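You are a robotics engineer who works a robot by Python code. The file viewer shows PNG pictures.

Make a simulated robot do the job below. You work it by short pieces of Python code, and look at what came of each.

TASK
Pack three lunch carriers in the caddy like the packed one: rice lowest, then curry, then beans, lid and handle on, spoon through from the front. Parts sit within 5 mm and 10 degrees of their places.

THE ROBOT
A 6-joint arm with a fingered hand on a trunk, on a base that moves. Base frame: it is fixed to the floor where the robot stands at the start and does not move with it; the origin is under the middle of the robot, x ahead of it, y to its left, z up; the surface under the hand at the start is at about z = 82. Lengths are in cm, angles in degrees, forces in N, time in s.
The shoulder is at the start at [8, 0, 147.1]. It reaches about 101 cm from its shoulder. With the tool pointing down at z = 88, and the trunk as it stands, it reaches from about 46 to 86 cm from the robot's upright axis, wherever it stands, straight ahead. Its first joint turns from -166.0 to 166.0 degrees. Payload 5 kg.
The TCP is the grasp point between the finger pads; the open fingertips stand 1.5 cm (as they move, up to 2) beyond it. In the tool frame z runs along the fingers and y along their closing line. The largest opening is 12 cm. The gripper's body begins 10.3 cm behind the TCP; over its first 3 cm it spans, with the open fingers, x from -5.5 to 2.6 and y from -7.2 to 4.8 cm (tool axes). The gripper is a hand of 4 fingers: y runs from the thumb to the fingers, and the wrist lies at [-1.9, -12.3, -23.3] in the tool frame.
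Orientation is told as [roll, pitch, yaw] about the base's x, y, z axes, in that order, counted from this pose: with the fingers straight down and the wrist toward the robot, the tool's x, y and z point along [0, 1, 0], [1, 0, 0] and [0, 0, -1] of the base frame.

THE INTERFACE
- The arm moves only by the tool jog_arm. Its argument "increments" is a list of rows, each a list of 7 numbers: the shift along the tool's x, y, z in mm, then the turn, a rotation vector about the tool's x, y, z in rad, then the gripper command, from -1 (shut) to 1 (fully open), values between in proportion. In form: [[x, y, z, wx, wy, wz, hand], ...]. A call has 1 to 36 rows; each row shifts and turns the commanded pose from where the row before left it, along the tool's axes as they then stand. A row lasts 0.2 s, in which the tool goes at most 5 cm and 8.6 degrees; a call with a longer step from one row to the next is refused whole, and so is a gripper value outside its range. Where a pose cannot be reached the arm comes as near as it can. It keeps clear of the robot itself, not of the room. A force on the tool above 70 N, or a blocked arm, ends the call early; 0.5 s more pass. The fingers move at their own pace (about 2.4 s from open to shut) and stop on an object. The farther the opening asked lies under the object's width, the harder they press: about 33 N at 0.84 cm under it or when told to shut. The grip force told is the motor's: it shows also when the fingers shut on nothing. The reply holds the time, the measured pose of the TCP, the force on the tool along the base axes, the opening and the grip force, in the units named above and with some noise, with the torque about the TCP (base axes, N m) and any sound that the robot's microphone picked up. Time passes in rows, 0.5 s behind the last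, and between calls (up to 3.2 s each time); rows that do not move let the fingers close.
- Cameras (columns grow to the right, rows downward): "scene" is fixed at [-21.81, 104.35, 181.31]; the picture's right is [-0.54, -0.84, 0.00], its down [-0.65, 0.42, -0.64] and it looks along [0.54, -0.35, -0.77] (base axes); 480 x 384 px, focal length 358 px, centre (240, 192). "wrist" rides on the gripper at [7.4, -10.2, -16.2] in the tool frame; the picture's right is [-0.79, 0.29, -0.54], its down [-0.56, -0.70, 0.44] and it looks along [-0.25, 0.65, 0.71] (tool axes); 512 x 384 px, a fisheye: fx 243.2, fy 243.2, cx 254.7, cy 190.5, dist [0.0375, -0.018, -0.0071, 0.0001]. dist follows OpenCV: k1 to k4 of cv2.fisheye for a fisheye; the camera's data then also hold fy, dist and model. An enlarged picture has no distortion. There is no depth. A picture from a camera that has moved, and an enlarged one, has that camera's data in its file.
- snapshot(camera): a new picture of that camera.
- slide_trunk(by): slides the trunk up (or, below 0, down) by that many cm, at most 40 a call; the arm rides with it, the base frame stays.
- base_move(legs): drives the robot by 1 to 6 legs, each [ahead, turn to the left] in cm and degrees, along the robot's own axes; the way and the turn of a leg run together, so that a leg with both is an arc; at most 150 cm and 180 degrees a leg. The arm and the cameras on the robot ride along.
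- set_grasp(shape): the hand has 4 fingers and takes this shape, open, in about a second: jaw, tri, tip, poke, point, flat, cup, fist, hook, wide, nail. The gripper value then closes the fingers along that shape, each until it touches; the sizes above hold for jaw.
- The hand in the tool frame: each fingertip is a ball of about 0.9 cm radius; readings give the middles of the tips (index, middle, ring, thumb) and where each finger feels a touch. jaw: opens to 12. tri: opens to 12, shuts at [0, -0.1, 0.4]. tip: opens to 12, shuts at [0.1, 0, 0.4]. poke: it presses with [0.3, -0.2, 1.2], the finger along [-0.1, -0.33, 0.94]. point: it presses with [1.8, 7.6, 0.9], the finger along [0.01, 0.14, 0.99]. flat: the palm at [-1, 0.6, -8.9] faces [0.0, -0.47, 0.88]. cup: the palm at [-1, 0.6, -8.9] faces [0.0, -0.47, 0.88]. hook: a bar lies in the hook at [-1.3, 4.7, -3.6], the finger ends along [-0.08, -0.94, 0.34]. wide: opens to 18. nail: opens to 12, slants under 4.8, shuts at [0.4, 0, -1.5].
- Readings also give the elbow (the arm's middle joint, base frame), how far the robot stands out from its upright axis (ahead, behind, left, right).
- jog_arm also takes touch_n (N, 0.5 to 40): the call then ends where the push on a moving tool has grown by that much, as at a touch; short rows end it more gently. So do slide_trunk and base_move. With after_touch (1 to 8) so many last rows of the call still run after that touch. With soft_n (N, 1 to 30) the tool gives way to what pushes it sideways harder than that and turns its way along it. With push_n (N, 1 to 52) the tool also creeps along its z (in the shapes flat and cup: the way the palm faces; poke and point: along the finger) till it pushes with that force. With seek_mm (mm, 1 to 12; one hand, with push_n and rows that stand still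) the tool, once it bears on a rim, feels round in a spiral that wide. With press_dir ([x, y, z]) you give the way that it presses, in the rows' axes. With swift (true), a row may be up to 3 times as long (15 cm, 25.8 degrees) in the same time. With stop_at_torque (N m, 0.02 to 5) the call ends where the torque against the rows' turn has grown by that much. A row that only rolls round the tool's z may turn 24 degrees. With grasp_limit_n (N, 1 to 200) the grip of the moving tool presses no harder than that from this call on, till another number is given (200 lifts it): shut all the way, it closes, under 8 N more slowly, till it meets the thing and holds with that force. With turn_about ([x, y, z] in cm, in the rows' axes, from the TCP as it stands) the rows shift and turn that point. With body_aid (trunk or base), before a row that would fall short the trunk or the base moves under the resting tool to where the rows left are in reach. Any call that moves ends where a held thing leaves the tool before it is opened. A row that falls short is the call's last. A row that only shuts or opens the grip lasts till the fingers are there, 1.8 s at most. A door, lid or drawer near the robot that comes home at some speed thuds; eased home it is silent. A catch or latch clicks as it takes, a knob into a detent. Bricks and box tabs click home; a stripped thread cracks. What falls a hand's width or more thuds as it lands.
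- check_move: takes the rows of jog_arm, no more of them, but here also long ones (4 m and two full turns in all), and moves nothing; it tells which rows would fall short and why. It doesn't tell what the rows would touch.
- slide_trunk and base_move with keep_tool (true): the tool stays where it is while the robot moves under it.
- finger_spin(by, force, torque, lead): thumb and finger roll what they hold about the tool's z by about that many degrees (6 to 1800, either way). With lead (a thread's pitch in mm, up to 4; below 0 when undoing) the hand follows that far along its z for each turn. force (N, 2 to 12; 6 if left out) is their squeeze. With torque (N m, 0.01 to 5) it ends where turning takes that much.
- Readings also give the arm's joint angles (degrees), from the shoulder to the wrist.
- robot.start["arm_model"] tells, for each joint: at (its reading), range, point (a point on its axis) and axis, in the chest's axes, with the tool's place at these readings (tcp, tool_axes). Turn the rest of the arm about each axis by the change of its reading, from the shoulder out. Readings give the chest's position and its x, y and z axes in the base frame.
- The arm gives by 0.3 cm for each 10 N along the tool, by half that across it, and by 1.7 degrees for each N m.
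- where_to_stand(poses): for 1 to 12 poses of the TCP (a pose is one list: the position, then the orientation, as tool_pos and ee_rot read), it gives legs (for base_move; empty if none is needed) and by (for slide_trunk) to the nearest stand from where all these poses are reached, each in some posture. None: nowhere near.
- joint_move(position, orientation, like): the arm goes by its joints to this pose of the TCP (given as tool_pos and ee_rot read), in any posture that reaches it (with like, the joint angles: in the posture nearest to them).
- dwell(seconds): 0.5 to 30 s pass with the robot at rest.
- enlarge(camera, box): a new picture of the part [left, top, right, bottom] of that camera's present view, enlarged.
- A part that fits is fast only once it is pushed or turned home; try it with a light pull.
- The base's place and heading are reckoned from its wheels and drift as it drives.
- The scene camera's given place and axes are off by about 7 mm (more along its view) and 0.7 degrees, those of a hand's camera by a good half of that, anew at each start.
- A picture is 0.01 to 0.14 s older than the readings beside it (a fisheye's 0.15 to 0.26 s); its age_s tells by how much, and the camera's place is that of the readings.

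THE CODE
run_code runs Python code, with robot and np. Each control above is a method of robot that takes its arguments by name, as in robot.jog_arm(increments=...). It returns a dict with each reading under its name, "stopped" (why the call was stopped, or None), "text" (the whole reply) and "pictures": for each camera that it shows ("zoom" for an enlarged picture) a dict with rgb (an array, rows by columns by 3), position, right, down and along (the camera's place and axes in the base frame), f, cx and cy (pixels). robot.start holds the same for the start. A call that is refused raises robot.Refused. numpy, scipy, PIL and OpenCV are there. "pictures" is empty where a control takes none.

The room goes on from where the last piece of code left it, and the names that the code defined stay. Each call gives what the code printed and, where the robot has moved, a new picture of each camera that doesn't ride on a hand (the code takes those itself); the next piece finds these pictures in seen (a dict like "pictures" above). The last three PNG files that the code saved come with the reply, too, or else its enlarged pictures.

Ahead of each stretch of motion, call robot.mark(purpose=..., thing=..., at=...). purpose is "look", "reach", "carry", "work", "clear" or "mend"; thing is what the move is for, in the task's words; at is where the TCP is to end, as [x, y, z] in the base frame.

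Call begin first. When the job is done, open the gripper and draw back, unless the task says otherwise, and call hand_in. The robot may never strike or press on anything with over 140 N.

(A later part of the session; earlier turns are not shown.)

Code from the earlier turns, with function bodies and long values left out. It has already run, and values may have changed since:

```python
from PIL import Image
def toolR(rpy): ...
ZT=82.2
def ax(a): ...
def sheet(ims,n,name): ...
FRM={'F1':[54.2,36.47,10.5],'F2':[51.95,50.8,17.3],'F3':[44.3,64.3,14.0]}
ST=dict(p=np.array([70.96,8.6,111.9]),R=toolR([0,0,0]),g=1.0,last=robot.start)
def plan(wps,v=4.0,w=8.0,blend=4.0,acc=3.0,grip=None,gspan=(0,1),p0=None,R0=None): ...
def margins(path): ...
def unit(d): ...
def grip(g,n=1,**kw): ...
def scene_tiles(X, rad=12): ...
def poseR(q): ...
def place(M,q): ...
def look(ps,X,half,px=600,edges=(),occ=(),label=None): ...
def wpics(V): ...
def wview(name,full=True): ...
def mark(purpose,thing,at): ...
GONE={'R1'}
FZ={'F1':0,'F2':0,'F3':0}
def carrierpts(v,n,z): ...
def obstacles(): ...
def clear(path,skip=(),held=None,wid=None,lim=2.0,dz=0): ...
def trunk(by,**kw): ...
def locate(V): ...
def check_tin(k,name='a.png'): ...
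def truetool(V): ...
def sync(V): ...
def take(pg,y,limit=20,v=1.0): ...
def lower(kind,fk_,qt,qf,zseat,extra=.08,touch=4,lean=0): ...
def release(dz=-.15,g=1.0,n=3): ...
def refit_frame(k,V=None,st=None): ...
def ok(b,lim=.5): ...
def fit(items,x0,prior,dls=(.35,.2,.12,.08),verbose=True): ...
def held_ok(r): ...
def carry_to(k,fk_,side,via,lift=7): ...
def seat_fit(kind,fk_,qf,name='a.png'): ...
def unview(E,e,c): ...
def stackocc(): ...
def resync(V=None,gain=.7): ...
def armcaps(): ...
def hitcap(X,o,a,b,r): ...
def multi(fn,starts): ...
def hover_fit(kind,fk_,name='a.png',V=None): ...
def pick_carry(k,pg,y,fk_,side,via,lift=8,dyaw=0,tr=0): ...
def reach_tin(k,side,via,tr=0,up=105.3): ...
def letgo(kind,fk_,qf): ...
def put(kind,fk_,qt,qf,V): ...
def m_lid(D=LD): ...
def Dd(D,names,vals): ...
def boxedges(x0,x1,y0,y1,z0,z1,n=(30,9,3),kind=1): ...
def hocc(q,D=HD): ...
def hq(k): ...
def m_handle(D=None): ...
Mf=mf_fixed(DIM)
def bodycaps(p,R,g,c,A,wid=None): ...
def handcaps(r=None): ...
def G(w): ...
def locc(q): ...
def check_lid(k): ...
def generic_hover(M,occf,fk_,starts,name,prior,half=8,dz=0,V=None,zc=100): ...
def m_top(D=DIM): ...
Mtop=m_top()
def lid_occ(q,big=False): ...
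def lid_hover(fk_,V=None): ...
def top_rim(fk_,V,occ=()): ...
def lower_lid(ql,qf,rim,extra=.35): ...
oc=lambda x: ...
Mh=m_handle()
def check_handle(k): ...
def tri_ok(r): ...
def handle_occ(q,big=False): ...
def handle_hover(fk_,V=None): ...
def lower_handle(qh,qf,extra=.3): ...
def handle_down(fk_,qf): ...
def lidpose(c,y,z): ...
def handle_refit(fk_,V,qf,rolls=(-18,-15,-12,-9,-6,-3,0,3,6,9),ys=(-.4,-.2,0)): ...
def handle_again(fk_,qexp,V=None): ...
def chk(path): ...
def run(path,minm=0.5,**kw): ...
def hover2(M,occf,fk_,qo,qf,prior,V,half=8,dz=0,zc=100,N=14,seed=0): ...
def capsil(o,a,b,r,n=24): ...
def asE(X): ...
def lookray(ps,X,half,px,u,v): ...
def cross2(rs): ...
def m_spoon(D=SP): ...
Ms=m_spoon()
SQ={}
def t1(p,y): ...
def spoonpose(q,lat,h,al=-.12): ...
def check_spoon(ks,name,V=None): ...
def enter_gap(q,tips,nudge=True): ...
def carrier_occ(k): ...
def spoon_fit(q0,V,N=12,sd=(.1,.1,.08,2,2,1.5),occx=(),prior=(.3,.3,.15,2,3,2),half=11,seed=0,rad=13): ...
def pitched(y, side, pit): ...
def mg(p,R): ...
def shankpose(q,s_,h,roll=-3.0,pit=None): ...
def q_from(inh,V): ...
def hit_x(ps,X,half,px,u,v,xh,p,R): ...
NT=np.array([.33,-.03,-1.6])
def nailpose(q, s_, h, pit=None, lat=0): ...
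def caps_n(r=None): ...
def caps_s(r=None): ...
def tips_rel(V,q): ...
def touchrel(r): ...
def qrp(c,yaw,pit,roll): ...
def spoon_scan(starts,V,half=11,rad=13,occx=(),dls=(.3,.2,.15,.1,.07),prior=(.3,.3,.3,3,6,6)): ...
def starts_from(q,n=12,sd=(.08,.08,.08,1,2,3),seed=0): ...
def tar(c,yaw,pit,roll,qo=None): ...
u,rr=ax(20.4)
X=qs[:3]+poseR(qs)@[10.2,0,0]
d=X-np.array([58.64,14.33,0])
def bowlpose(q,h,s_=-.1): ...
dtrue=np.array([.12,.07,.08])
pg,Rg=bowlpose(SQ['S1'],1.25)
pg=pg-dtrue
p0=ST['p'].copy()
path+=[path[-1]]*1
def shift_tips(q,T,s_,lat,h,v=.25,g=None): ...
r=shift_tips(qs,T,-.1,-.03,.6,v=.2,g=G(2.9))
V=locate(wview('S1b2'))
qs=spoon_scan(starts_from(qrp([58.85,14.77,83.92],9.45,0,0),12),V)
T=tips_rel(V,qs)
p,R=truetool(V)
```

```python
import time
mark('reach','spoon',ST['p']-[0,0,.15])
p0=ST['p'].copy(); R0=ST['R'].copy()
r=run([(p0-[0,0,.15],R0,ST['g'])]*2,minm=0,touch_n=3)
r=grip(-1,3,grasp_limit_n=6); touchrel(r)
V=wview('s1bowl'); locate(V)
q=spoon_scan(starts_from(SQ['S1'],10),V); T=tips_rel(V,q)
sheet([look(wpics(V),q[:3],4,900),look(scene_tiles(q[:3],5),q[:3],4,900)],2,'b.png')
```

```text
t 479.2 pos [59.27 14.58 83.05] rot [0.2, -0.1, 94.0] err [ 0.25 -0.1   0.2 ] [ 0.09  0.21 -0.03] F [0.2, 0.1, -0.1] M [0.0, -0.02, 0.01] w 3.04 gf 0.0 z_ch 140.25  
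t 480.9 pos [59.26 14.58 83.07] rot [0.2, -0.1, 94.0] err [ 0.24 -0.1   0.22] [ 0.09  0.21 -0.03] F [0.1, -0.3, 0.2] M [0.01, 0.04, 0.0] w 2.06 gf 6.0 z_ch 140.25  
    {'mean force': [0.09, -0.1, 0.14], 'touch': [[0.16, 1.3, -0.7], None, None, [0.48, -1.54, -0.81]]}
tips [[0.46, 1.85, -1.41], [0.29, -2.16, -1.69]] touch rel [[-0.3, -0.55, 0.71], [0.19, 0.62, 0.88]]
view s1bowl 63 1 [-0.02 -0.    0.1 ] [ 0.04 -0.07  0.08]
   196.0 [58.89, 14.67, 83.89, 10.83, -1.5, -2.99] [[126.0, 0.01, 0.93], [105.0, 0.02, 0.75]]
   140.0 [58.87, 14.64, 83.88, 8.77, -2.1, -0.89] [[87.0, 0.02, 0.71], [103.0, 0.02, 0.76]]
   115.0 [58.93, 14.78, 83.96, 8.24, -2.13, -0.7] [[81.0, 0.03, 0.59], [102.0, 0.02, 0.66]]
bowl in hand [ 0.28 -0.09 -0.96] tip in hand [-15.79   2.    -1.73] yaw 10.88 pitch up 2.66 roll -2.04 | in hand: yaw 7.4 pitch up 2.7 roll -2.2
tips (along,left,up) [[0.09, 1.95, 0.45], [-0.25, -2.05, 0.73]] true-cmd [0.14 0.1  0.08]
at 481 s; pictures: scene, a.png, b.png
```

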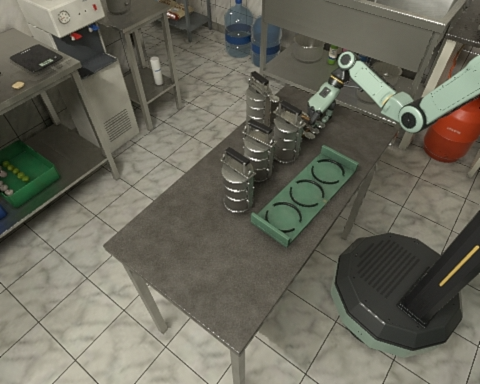

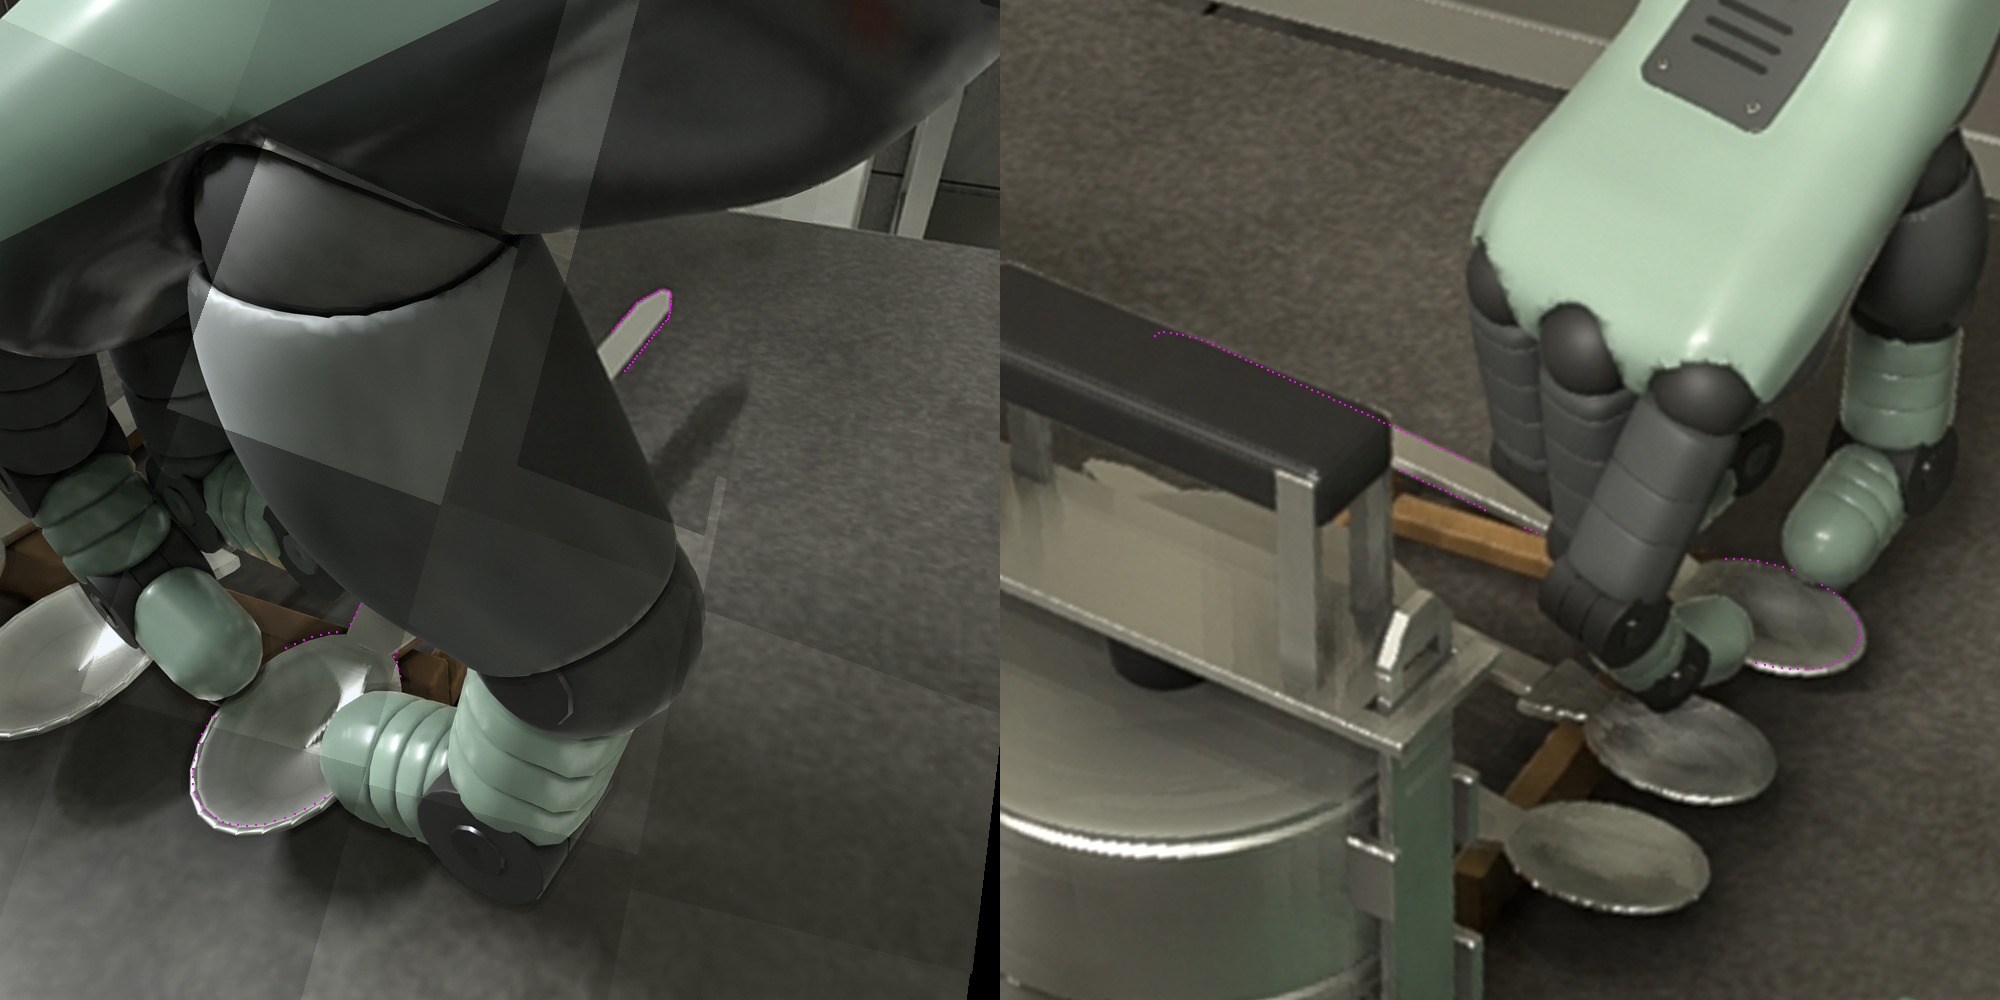

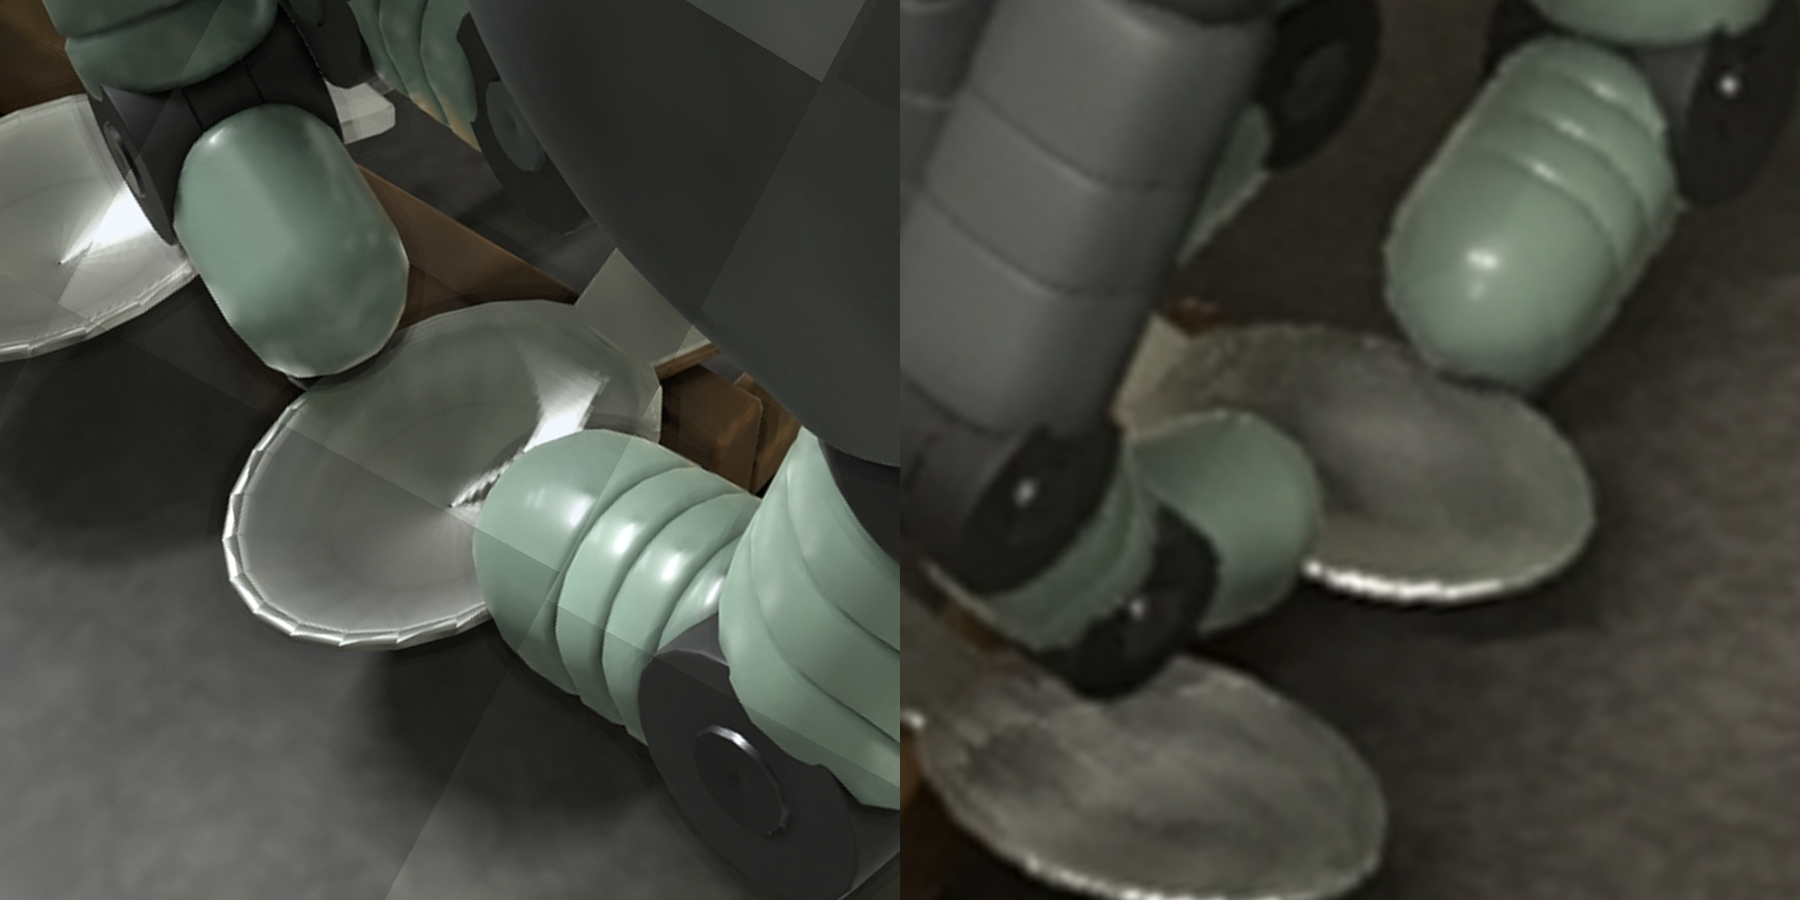

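```python
p,R=truetool(V); inh=(R.T@(q[:3]-p),R.T@poseR(q)); qa=q.copy()
mark('carry','spoon',[22,57,99])
p0=ST['p'].copy()
r=run([(p0+[0,0,z],ST['R'],-1) for z in (.3,.7,1.1,1.2,1.2)],minm=0); touchrel(r)
V=wview('s1lift'); locate(V)
q=spoon_scan(starts_from(q_from(inh,V),10),V); T=tips_rel(V,q)
```

```text
t 482.1 pos [59.12 14.66 84.27] rot [0.2, -0.1, 94.0] err [ 0.1  -0.02  0.22] [ 0.09  0.21 -0.03] F [-0.1, -0.6, 0.5] M [0.04, -0.01, 0.05] w 2.05 gf 5.8 z_ch 140.25  
    {'touch': [[0.05, 1.28, -0.65], None, None, [0.36, -1.61, -0.76]]}
tips [[0.46, 1.85, -1.41], [0.32, -2.15, -1.69]] touch rel [[-0.41, -0.57, 0.76], [0.04, 0.54, 0.93]]
view s1lift 82 1 [-0.04 -0.06 -0.  ] [ 0.06  0.05 -0.12]
   269.0 [58.78, 14.69, 85.02, 10.76, -1.94, -2.66] [[132.0, 0.01, 0.93], [189.0, 0.02, 0.77]]
   267.0 [58.74, 14.71, 84.94, 10.62, -2.29, -3.09] [[130.0, 0.01, 0.89], [188.0, 0.01, 0.8]]
   264.0 [58.78, 14.68, 85.02, 10.83, -1.37, -2.54] [[132.0, 0.01, 0.95], [188.0, 0.02, 0.73]]
bowl in hand [ 0.33 -0.1  -0.96] tip in hand [-15.74   1.97  -1.6 ] yaw 10.81 pitch up 2.25 roll -2.40 | in hand: yaw 7.3 pitch up 2.3 roll -2.6
tips (along,left,up) [[0.14, 1.95, 0.45], [-0.22, -2.04, 0.73]] true-cmd [0.09 0.13 0.01]
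at 482 s; pictures: scene, a.png
```

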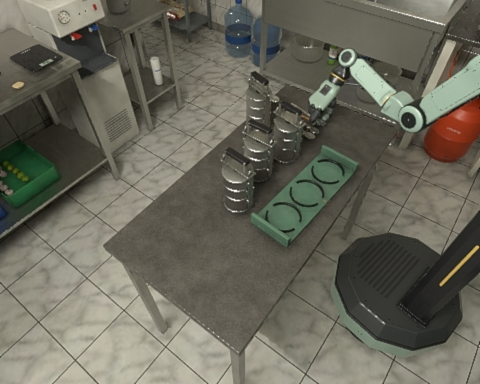

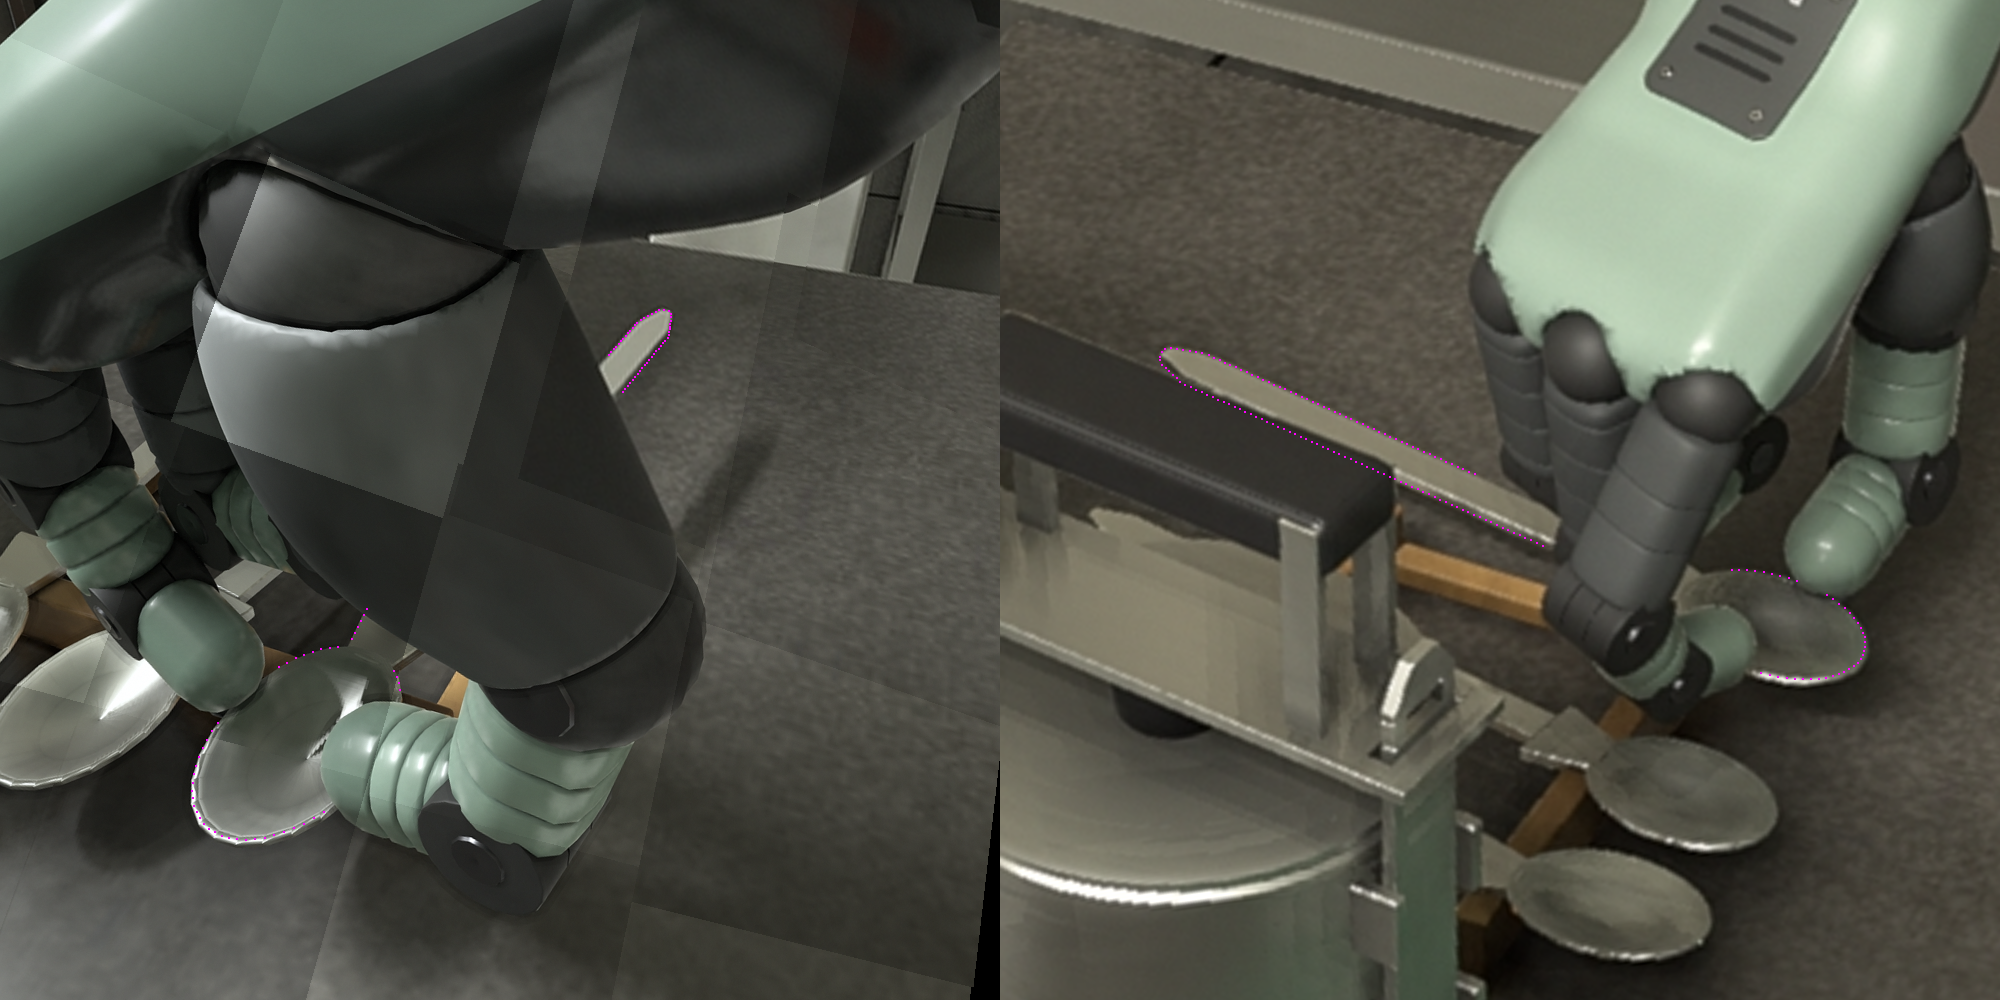

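```python
p,R=truetool(V); inh=(R.T@(q[:3]-p),R.T@poseR(q))
for dz in (0,4,8,12,15.7): clear([(ST['p']+[0,0,dz],ST['R'],-.66)],dz=dz)
```

```text
rows 1 clearance under 2.0: {('S1', 'finger'): (1.3, 0), ('S1', 'thumb'): (0.1, 0), ('S2', 'finger'): (-0.1, 0)}
rows 1 clearance under 2.0: {}
rows 1 clearance under 2.0: {}
rows 1 clearance under 2.0: {}
rows 1 clearance under 2.0: {}
at 482 s; pictures: none, as the robot has not moved
```

```python
GONE.add('S1')
r=trunk(15.7); touchrel(r)
V=wview('s1up'); locate(V)
q=spoon_scan(starts_from(q_from(inh,V),10),V); T=tips_rel(V,q)
```

```text
t 484.6 pos [59.25 14.7  99.86] rot [0.2, -0.1, 94.0] err [0.23 0.02 0.22] [ 0.09  0.21 -0.03] F [-1.1, -0.6, 0.6] M [-0.03, 0.02, -0.01] w 2.05 gf 5.9 z_ch 155.84  
    {'touch': [[0.13, 1.36, -0.83], None, None, [0.4, -1.59, -0.71]]}
tips [[0.5, 1.86, -1.48], [0.3, -2.13, -1.61]] touch rel [[-0.37, -0.5, 0.65], [0.1, 0.54, 0.9]]
view s1up 156 9 [-0.05  0.05  0.09] [-0.07  0.18 -0.17]
   268.0 [58.77, 14.66, 100.64, 12.12, 0.96, -2.69] [[113.0, 0.01, 0.81], [189.0, 0.01, 0.93]]
   260.0 [58.77, 14.65, 100.64, 12.15, 1.18, -2.63] [[112.0, 0.01, 0.78], [189.0, 0.01, 0.92]]
   252.0 [58.77, 14.64, 100.63, 12.18, 1.67, -2.56] [[112.0, 0.01, 0.71], [184.0, 0.01, 0.93]]
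bowl in hand [ 0.3  -0.18 -0.95] tip in hand [-15.71   2.25  -1.77] yaw 12.11 pitch up 2.83 roll 0.37 | in hand: yaw 8.6 pitch up 2.9 roll 0.2
tips (along,left,up) [[0.14, 2.05, 0.53], [-0.26, -1.93, 0.67]] true-cmd [0.04 0.18 0.04]
at 485 s; pictures: scene, a.png
```

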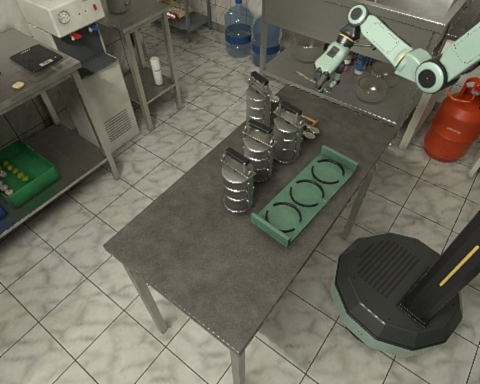

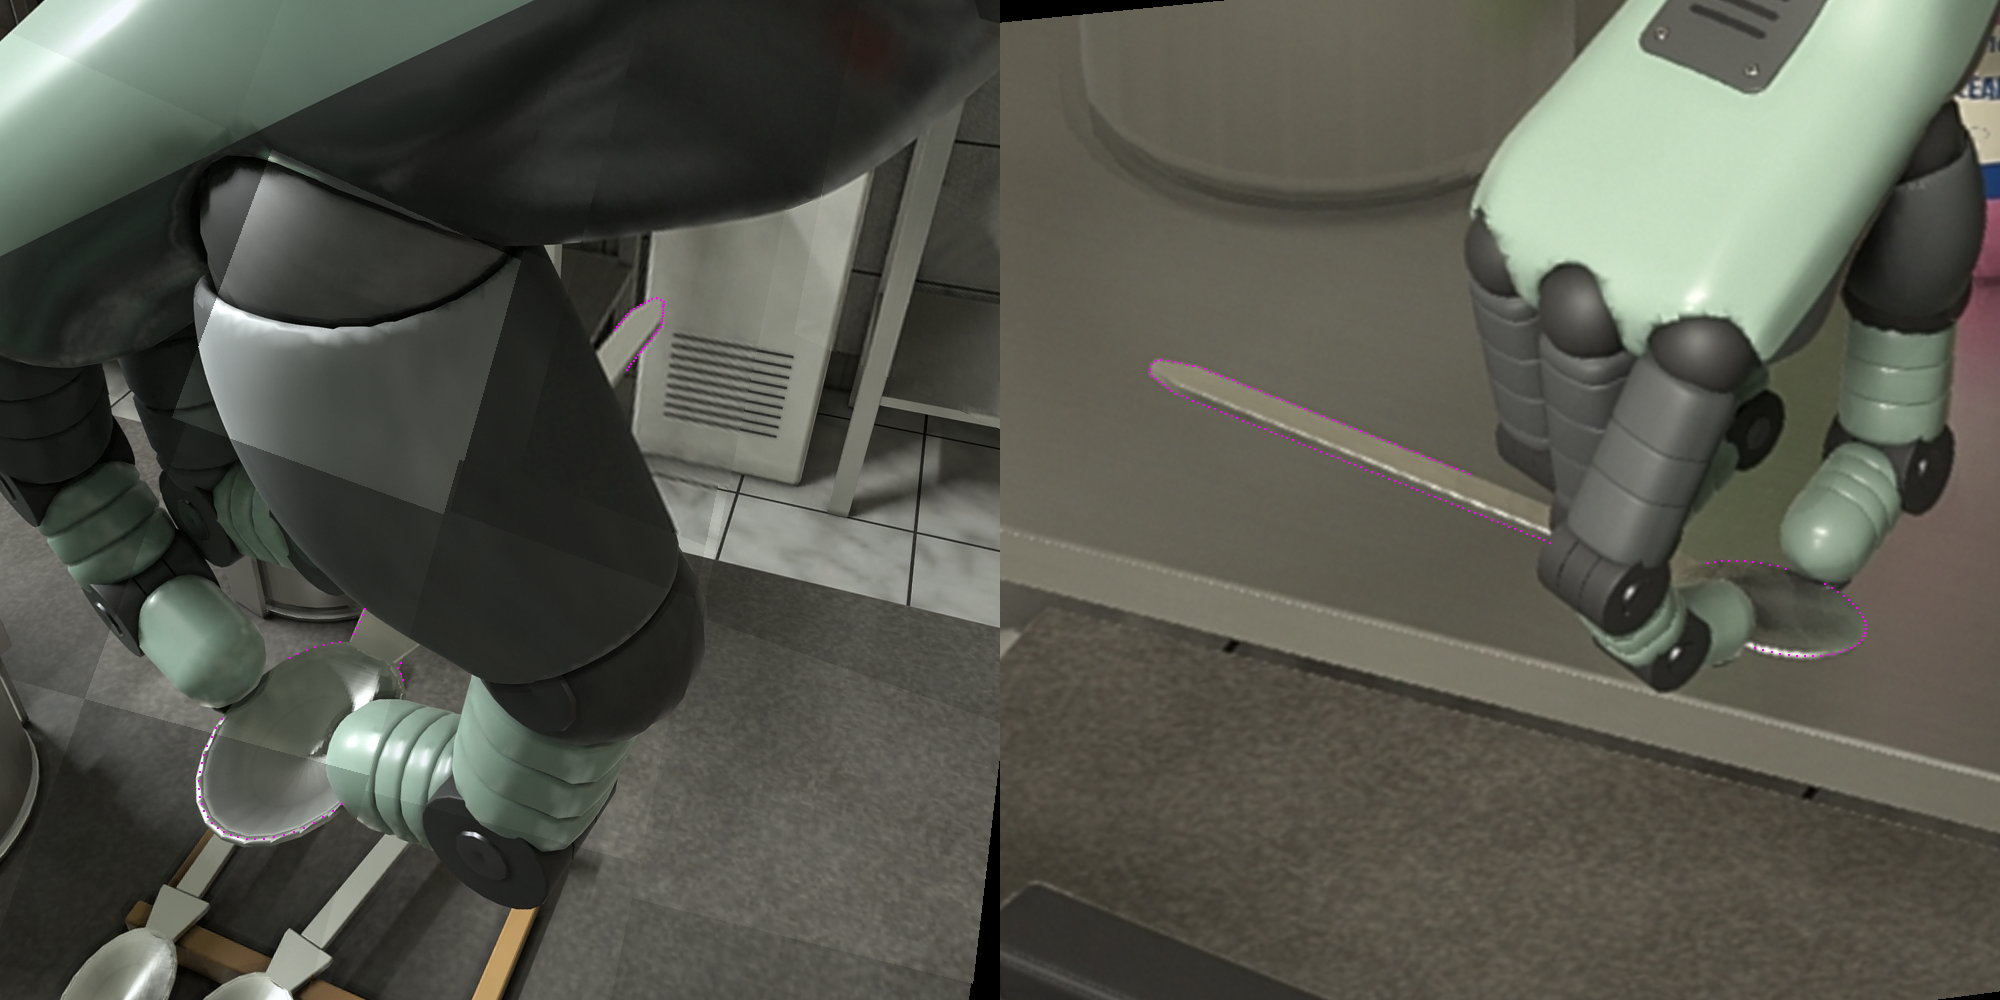

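```python
p,R=truetool(V); inh=(R.T@(q[:3]-p),R.T@poseR(q))
ZS=18.15
def spoonq(k,d,z=ZS,lat=0,dyaw=0,pit=0,roll=0):
    fr=FRM[k]; u,rr=ax(fr[2]); c=np.r_[fr[:2],ZT+FZ[k]+z]-u*d+rr*lat; return qrp(c,fr[2]+dyaw,pit,roll)
def tool_of(qt,inh):
    R=poseR(qt)@inh[1].T; return qt[:3]-R@inh[0],R
def spoon_clear(path,inh,skip=()):
    O={k:v for k,v in obstacles().items() if k not in skip}; best={}
    for i,(p,R,g) in enumerate(path):
        a=p+R@inh[0]; b=a+R@inh[1]@[16.22,0,0]; ab=b-a
        for k,X in O.items():
            s=np.clip((X-a)@ab/(ab@ab),0,1); d=np.linalg.norm(X-a-s[:,None]*ab,axis=1).min()-.45
            if d<best.get(k,(4,))[0]: best[k]=(round(float(d),1),i)
    print('spoon clearance',best); return best
pt,Rt=tool_of(spoonq('F3',23.4),inh); print(pt)
def mid(x,y,z,yaw): return tool_of(qrp(np.array([x,y,z]),yaw,0,0),inh)
for wps in ([mid(36,17,100.3,12)+(8,),mid(29,36,100.2,14)+(8,),mid(25.5,48,100.2,15.5)+(5,),(pt,Rt)],
            [mid(38,18,100.3,8)+(8,),mid(30.5,33,100.2,12)+(8,),mid(26,47,100.2,15.5)+(5,),(pt,Rt)]):
    path=plan(wps,v=3.0,acc=4); m,el=margins(path); print(np.round(m)); clear(path,lim=3); spoon_clear(path,inh); print(chk(path)[:200])
```

```text
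[22.08 57.82 99.21]
[13. 12. 11. 10.  9.  8.  8.  8.  9. 11. 14. 17. 20. 23. 25. 27. 29. 31. 32. 34. 36. 37. 39. 40. 41. 41.]
rows 26 clearance under 3.0: {}
spoon clearance {'F1': (1.0, 13), 'F2': (3.3, 18), 'F3': (0.6, 23)}
every row is in reach
fingertips at the last pose, as now bent (base frame): [[21.4, 59.9, 101.0], [23.5, 58.0, 106.4], [25.8, 58.1, 107.1], [22.1, 55.9, 101.1]]
[13. 12. 11. 11. 10. 10. 10. 11. 13. 15. 18. 21. 23. 25. 27. 29. 31. 32. 34. 35. 37. 39. 40. 41. 41.]
rows 25 clearance under 3.0: {}
spoon clearance {'F1': (0.4, 12), 'F2': (3.0, 17), 'F3': (0.5, 22)}
every row is in reach
fingertips at the last pose, as now bent (base frame): [[21.3, 59.9, 100.9], [23.5, 58.0, 106.4], [25.7, 58.1, 107.1], [22.1, 55.8, 101.1]]
at 485 s; pictures: scene
```

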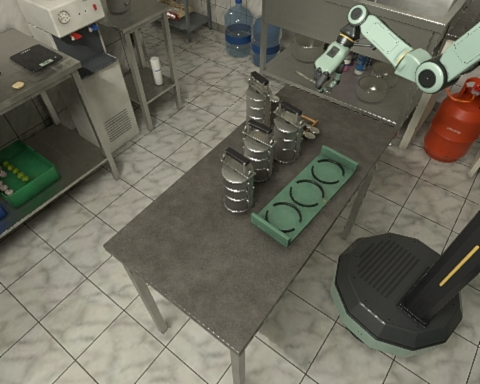

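```python
wps=[mid(35,17,100.3,10)+(8,),mid(28.3,30,100.2,12)+(8,),mid(24,48,100.2,15.5)+(5,),(pt,Rt)]
path=plan(wps,v=3.0,acc=4); m,el=margins(path); print(np.round(m)); b=clear(path,lim=3); b2=spoon_clear(path,inh)
assert m.min()>3 and b2.get('F1',(4,))[0]>1.8
mark('carry','spoon',tool_of(spoonq('F3',9.23),inh)[0])
r=run(path+[path[-1]]*2); touchrel(r)
V=wview('s1hover')
def occ_sp(q,fr=False): return []
fr=FRM['F3']; q=q_from(inh,V)
print(q)
wp=wpics(V); u,rr=ax(fr[2]); eye=np.r_[fr[:2],ZT+18.0]-u*5.52; st=scene_tiles(eye,12)
qf=np.array([fr[0],fr[1],ZT,fr[2]])
sheet([look(ps,eye,5,1000,[place(Ms,q),place(Mf,qf)],caps_s()+stackocc()) for ps in (wp,st)],2,'a.png')
Image.fromarray(V['base']['rgb']).resize((1024,768)).save('b.png')
```

```text
[13. 12. 11. 10.  9.  9.  9.  9. 10. 12. 15. 18. 21. 24. 26. 28. 30. 32. 33. 34. 36. 37. 39. 40. 41. 41.]
rows 26 clearance under 3.0: {}
spoon clearance {'F1': (3.1, 13), 'F3': (0.7, 25)}
t 490.4 pos [22.12 57.78 99.38] rot [2.9, 0.6, 97.5] err [ 0.04 -0.03  0.17] [0.06 0.07 0.1 ] F [-0.5, 0.5, -0.7] M [0.0, 0.0, 0.02] w 2.14 gf 6.0 z_ch 155.85  
    {'mean force': [0.18, -0.15, -0.58], 'touch': [[0.11, 1.26, -0.79], None, None, [0.27, -1.59, -0.69]]}
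tips [[0.34, 1.87, -1.52], [0.3, -2.13, -1.61]] touch rel [[-0.23, -0.61, 0.73], [-0.03, 0.54, 0.92]]
[ 21.86  57.73 100.4   15.55   0.03   0.07]
at 490 s; pictures: scene, a.png, b.png
```

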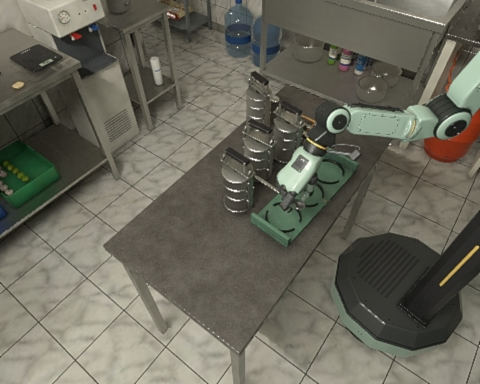

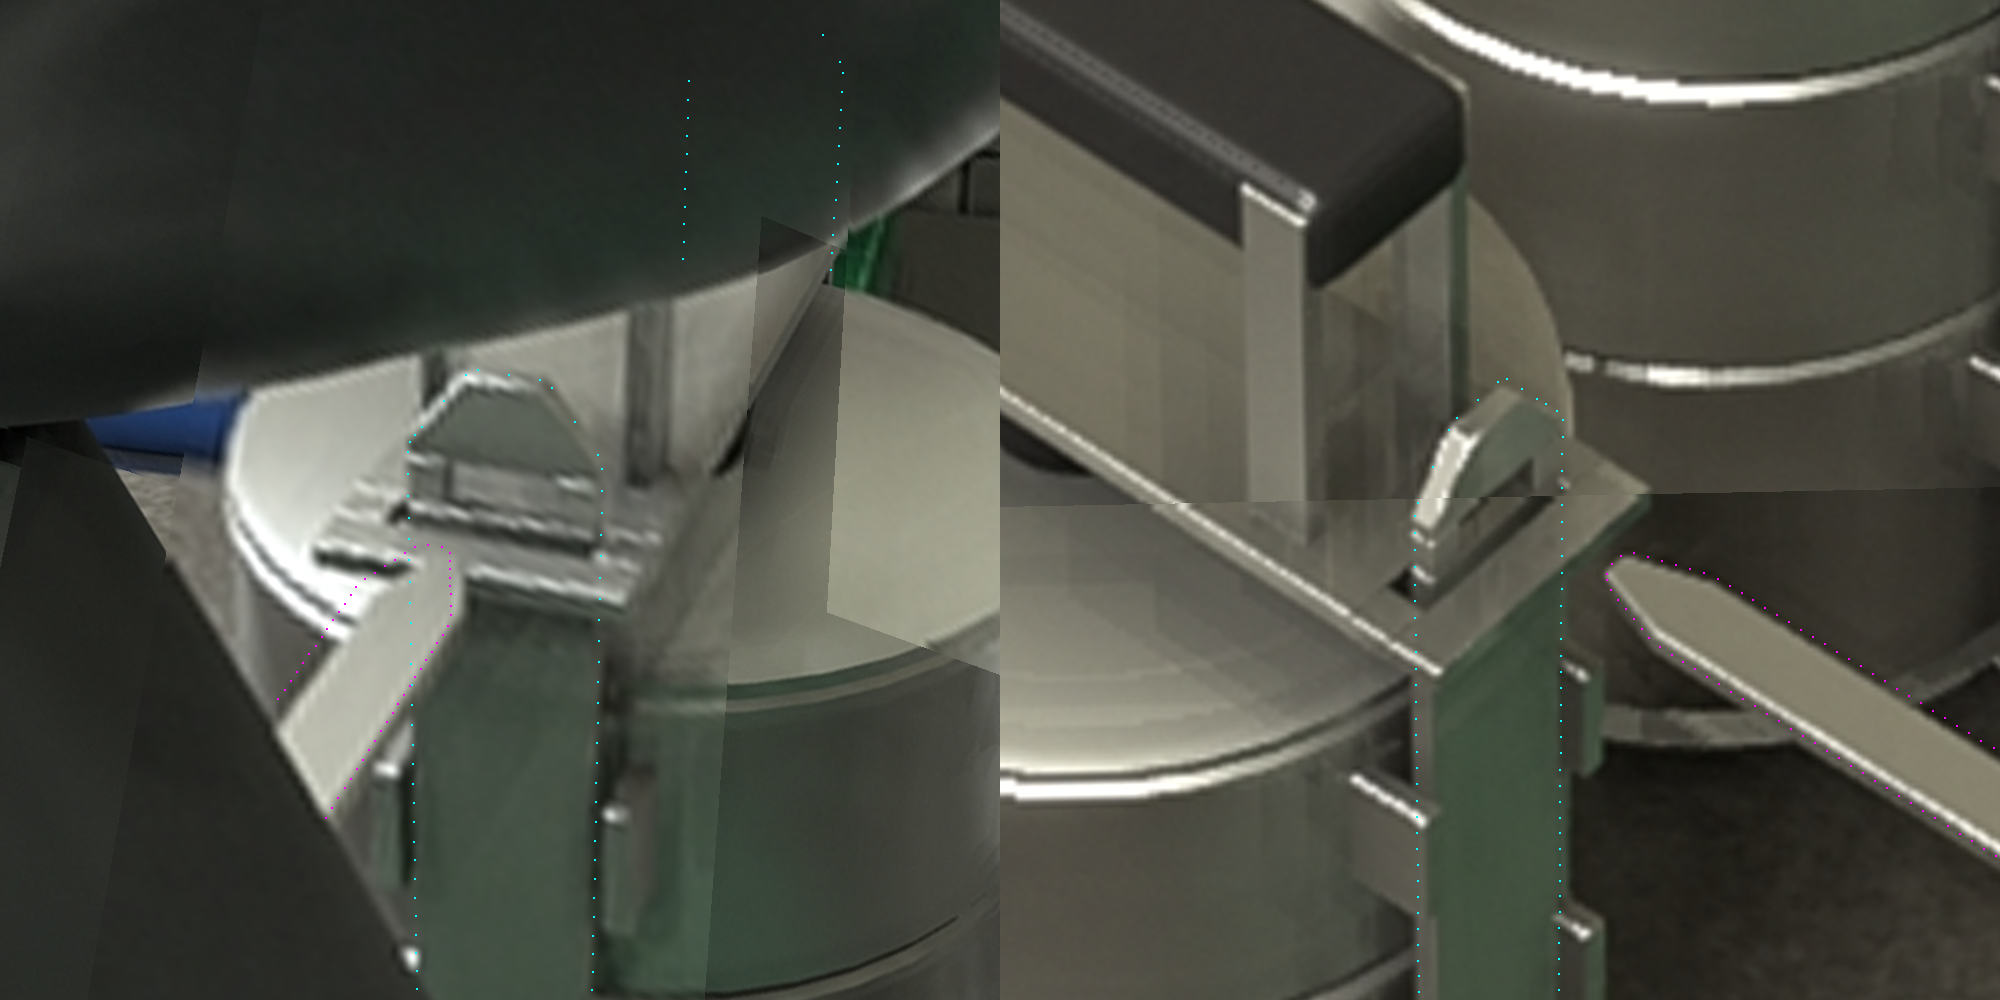

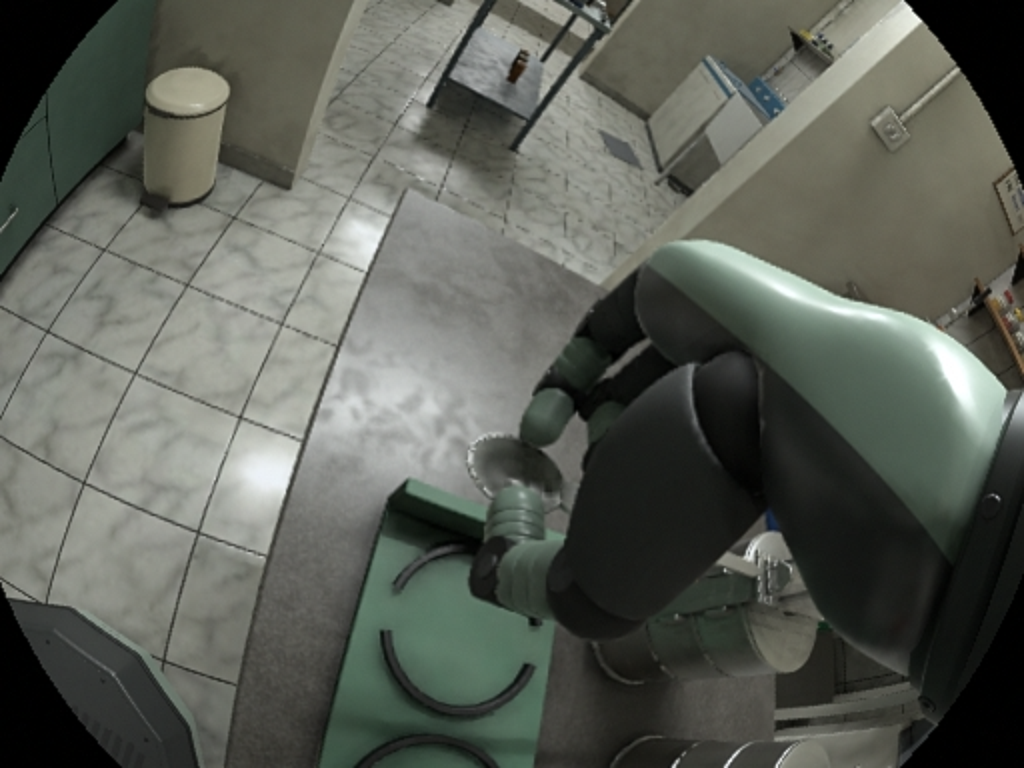

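```python
print(Mtop.shape, np.round(Mtop[:,:3].min(0),2), np.round(Mtop[:,:3].max(0),2), Mf.shape, Mh.shape, np.round(Mh[:,:3].min(0),2), np.round(Mh[:,:3].max(0),2))
print(np.round(Mtop[Mtop[:,0]<0][:,:3],2).tolist())
locate(V); wp=wpics(V)
q=spoon_scan(starts_from(q_from(inh,V),10),V)
print(q)
sheet([look(ps,eye,2.5,1000,[place(Ms,q),place(Mtop,qf)],caps_s()+stackocc()) for ps in (wp,st)],2,'b.png')
```

```text
(324, 13) [-5.52 -0.98 17.68] [ 5.52  0.98 19.27] (816, 13) (348, 13) [-6.27 -1.63  0.  ] [6.27 1.63 4.91]
[[-5.52, 0.98, 17.68], [-5.52, 0.98, 17.73], [-5.52, 0.98, 17.79], [-5.52, 0.98, 17.84], [-5.52, 0.98, 17.89], [-5.52, 0.98, 17.95], [-5.52, 0.98, 18.0], [-5.52, 0.98, 18.06], [-5.52, 0.98, 18.11], [-5.52, 0.98, 18.16], [-5.52, 0.98, 18.22], [-5.52, 0.98, 18.27], [-5.52, 0.98, 18.32], [-5.52, 0.98, 18.38], [-5.23, 0.98, 17.68], [-5.23, 0.98, 17.73], [-5.23, 0.98, 17.79], [-5.23, 0.98, 17.84], [-5.23, 0.98, 17.89], [-5.23, 0.98, 17.95], [-5.23, 0.98, 18.0], [-5.23, 0.98, 18.06], [-5.23, 0.98, 18.11], [-5.23, 0.98, 18.16], [-5.23, 0.98, 18.22], [-5.23, 0.98, 18.27], [-5.23, 0.98, 18.32], [-5.23, 0.98, 18.38], [-5.52, 0.93, 18.52], [-5.52, 0.9, 18.57], [-5.52, 0.86, 18.61], [-5.52, 0.83, 18.66], [-5.52, 0.8, 18.7], [-5.52, 0.77, 18.75], [-5.52, 0.74, 18.79], [-5.52, 0.7, 18.84], [-5.52, 0.67, 18.88], [-5.52, 0.64, 18.93], [-5.52, 0.61, 18.98], [-5.52, 0.57, 19.02], [-5.52, 0.54, 19.07], [-5.52, 0.51, 19.11], [-5.52, 0.48, 19.16], [-5.52, 0.45, 19.2], [-5.23, 0.93, 18.52], [-5.23, 0.9, 18.57], [-5.23, 0.86, 18.61], [-5.23, 0.83, 18.66], [-5.23, 0.8, 18.7], [-5.23, 0.77, 18.75], [-5.23, 0.74, 18.79], [-5.23, 0.7, 18.84], [-5.23, 0.67, 18.88], [-5.23, 0.64, 18.93], [-5.23, 0.61, 18.98], [-5.23, 0.57, 19.02], [-5.23, 0.54, 19.07], [-5.23, 0.51, 19.11], [-5.23, 0.48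, 19.16], [-5.23, 0.45, 19.2], [-5.44, 0.98, 18.46], [-5.4, 0.98, 18.46], [-5.35, 0.98, 18.46], [-5.31, 0.98, 18.46], [-5.52, 0.32, 19.27], [-5.52, 0.27, 19.27], [-5.52, 0.21, 19.27], [-5.52, 0.16, 19.27], [-5.52, 0.11, 19.27], [-5.52, 0.05, 19.27], [-5.52, -0.0, 19.27], [-5.52, -0.05, 19.27], [-5.52, -0.11, 19.27], [-5.52, -0.16, 19.27], [-5.52, -0.21, 19.27], [-5.52, -0.27, 19.27], [-5.52, -0.32, 19.27], [-5.23, 0.32, 19.27], [-5.23, 0.27, 19.27], [-5.23, 0.21, 19.27], [-5.23, 0.16, 19.27], [-5.23, 0.11, 19.27], [-5.23, 0.05, 19.27], [-5.23, -0.0, 19.27], [-5.23, -0.05, 19.27], [-5.23, -0.11, 19.27], [-5.23, -0.16, 19.27], [-5.23, -0.21, 19.27], [-5.23, -0.27, 19.27], [-5.23, -0.32, 19.27], [-5.44, 0.4, 19.27], [-5.4, 0.4, 19.27], [-5.35, 0.4, 19.27], [-5.31, 0.4, 19.27], [-5.52, -0.45, 19.2], [-5.52, -0.48, 19.16], [-5.52, -0.51, 19.11], [-5.52, -0.54, 19.07], [-5.52, -0.57, 19.02], [-5.52, -0.61, 18.98], [-5.52, -0.64, 18.93], [-5.52, -0.67, 18.88], [-5.52, -0.7, 18.84], [-5.52, -0.74, 18.79], [-5.52, -0.77, 18.75], [-5.52, -0.8, 18.7], [-5.52, -0.83, 18.66], [-5.52, -0.86, 18.61], [-5.52, -0.9, 18.57], [-5.52, -0.93, 18.52], [-5.23, -0.45, 19.2], [-5.23, -0.48, 19.16], [-5.23, -0.51, 19.11], [-5.23, -0.54, 19.07], [-5.23, -0.57, 19.02], [-5.23, -0.61, 18.98], [-5.23, -0.64, 18.93], [-5.23, -0.67, 18.88], [-5.23, -0.7, 18.84], [-5.23, -0.74, 18.79], [-5.23, -0.77, 18.75], [-5.23, -0.8, 18.7], [-5.23, -0.83, 18.66], [-5.23, -0.86, 18.61], [-5.23, -0.9, 18.57], [-5.23, -0.93, 18.52], [-5.44, -0.4, 19.27], [-5.4, -0.4, 19.27], [-5.35, -0.4, 19.27], [-5.31, -0.4, 19.27], [-5.52, -0.98, 18.38], [-5.52, -0.98, 18.32], [-5.52, -0.98, 18.27], [-5.52, -0.98, 18.22], [-5.52, -0.98, 18.16], [-5.52, -0.98, 18.11], [-5.52, -0.98, 18.06], [-5.52, -0.98, 18.0], [-5.52, -0.98, 17.95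], [-5.52, -0.98, 17.89], [-5.52, -0.98, 17.84], [-5.52, -0.98, 17.79], [-5.52, -0.98, 17.73], [-5.52, -0.98, 17.68], [-5.23, -0.98, 18.38], [-5.23, -0.98, 18.32], [-5.23, -0.98, 18.27], [-5.23, -0.98, 18.22], [-5.23, -0.98, 18.16], [-5.23, -0.98, 18.11], [-5.23, -0.98, 18.06], [-5.23, -0.98, 18.0], [-5.23, -0.98, 17.95], [-5.23, -0.98, 17.89], [-5.23, -0.98, 17.84], [-5.23, -0.98, 17.79], [-5.23, -0.98, 17.73], [-5.23, -0.98, 17.68], [-5.44, -0.98, 18.46], [-5.4, -0.98, 18.46], [-5.35, -0.98, 18.46], [-5.31, -0.98, 18.46]]
view s1hover 127 11 [-0.1  -0.02  0.12] [ 0.07  0.1  -0.1 ]
   250.0 [21.86, 57.83, 100.24, 14.96, 0.13, 0.21] [[121.0, 0.02, 0.83], [174.0, 0.01, 0.86]]
   247.0 [21.9, 57.83, 100.33, 14.98, 1.21, 0.84] [[122.0, 0.02, 0.85], [164.0, 0.01, 0.87]]
   243.0 [21.9, 57.83, 100.32, 14.98, 1.22, 0.83] [[122.0, 0.02, 0.85], [164.0, 0.01, 0.85]]
bowl in hand [ 0.35 -0.16 -0.91] tip in hand [-15.69   2.07  -1.7 ] yaw 14.96 pitch up -0.17 roll 0.18 | in hand: yaw 7.9 pitch up 2.8 roll 0.5
[ 21.86  57.83 100.24  14.96   0.13   0.21]
at 490 s; pictures: a.png, b.png
```

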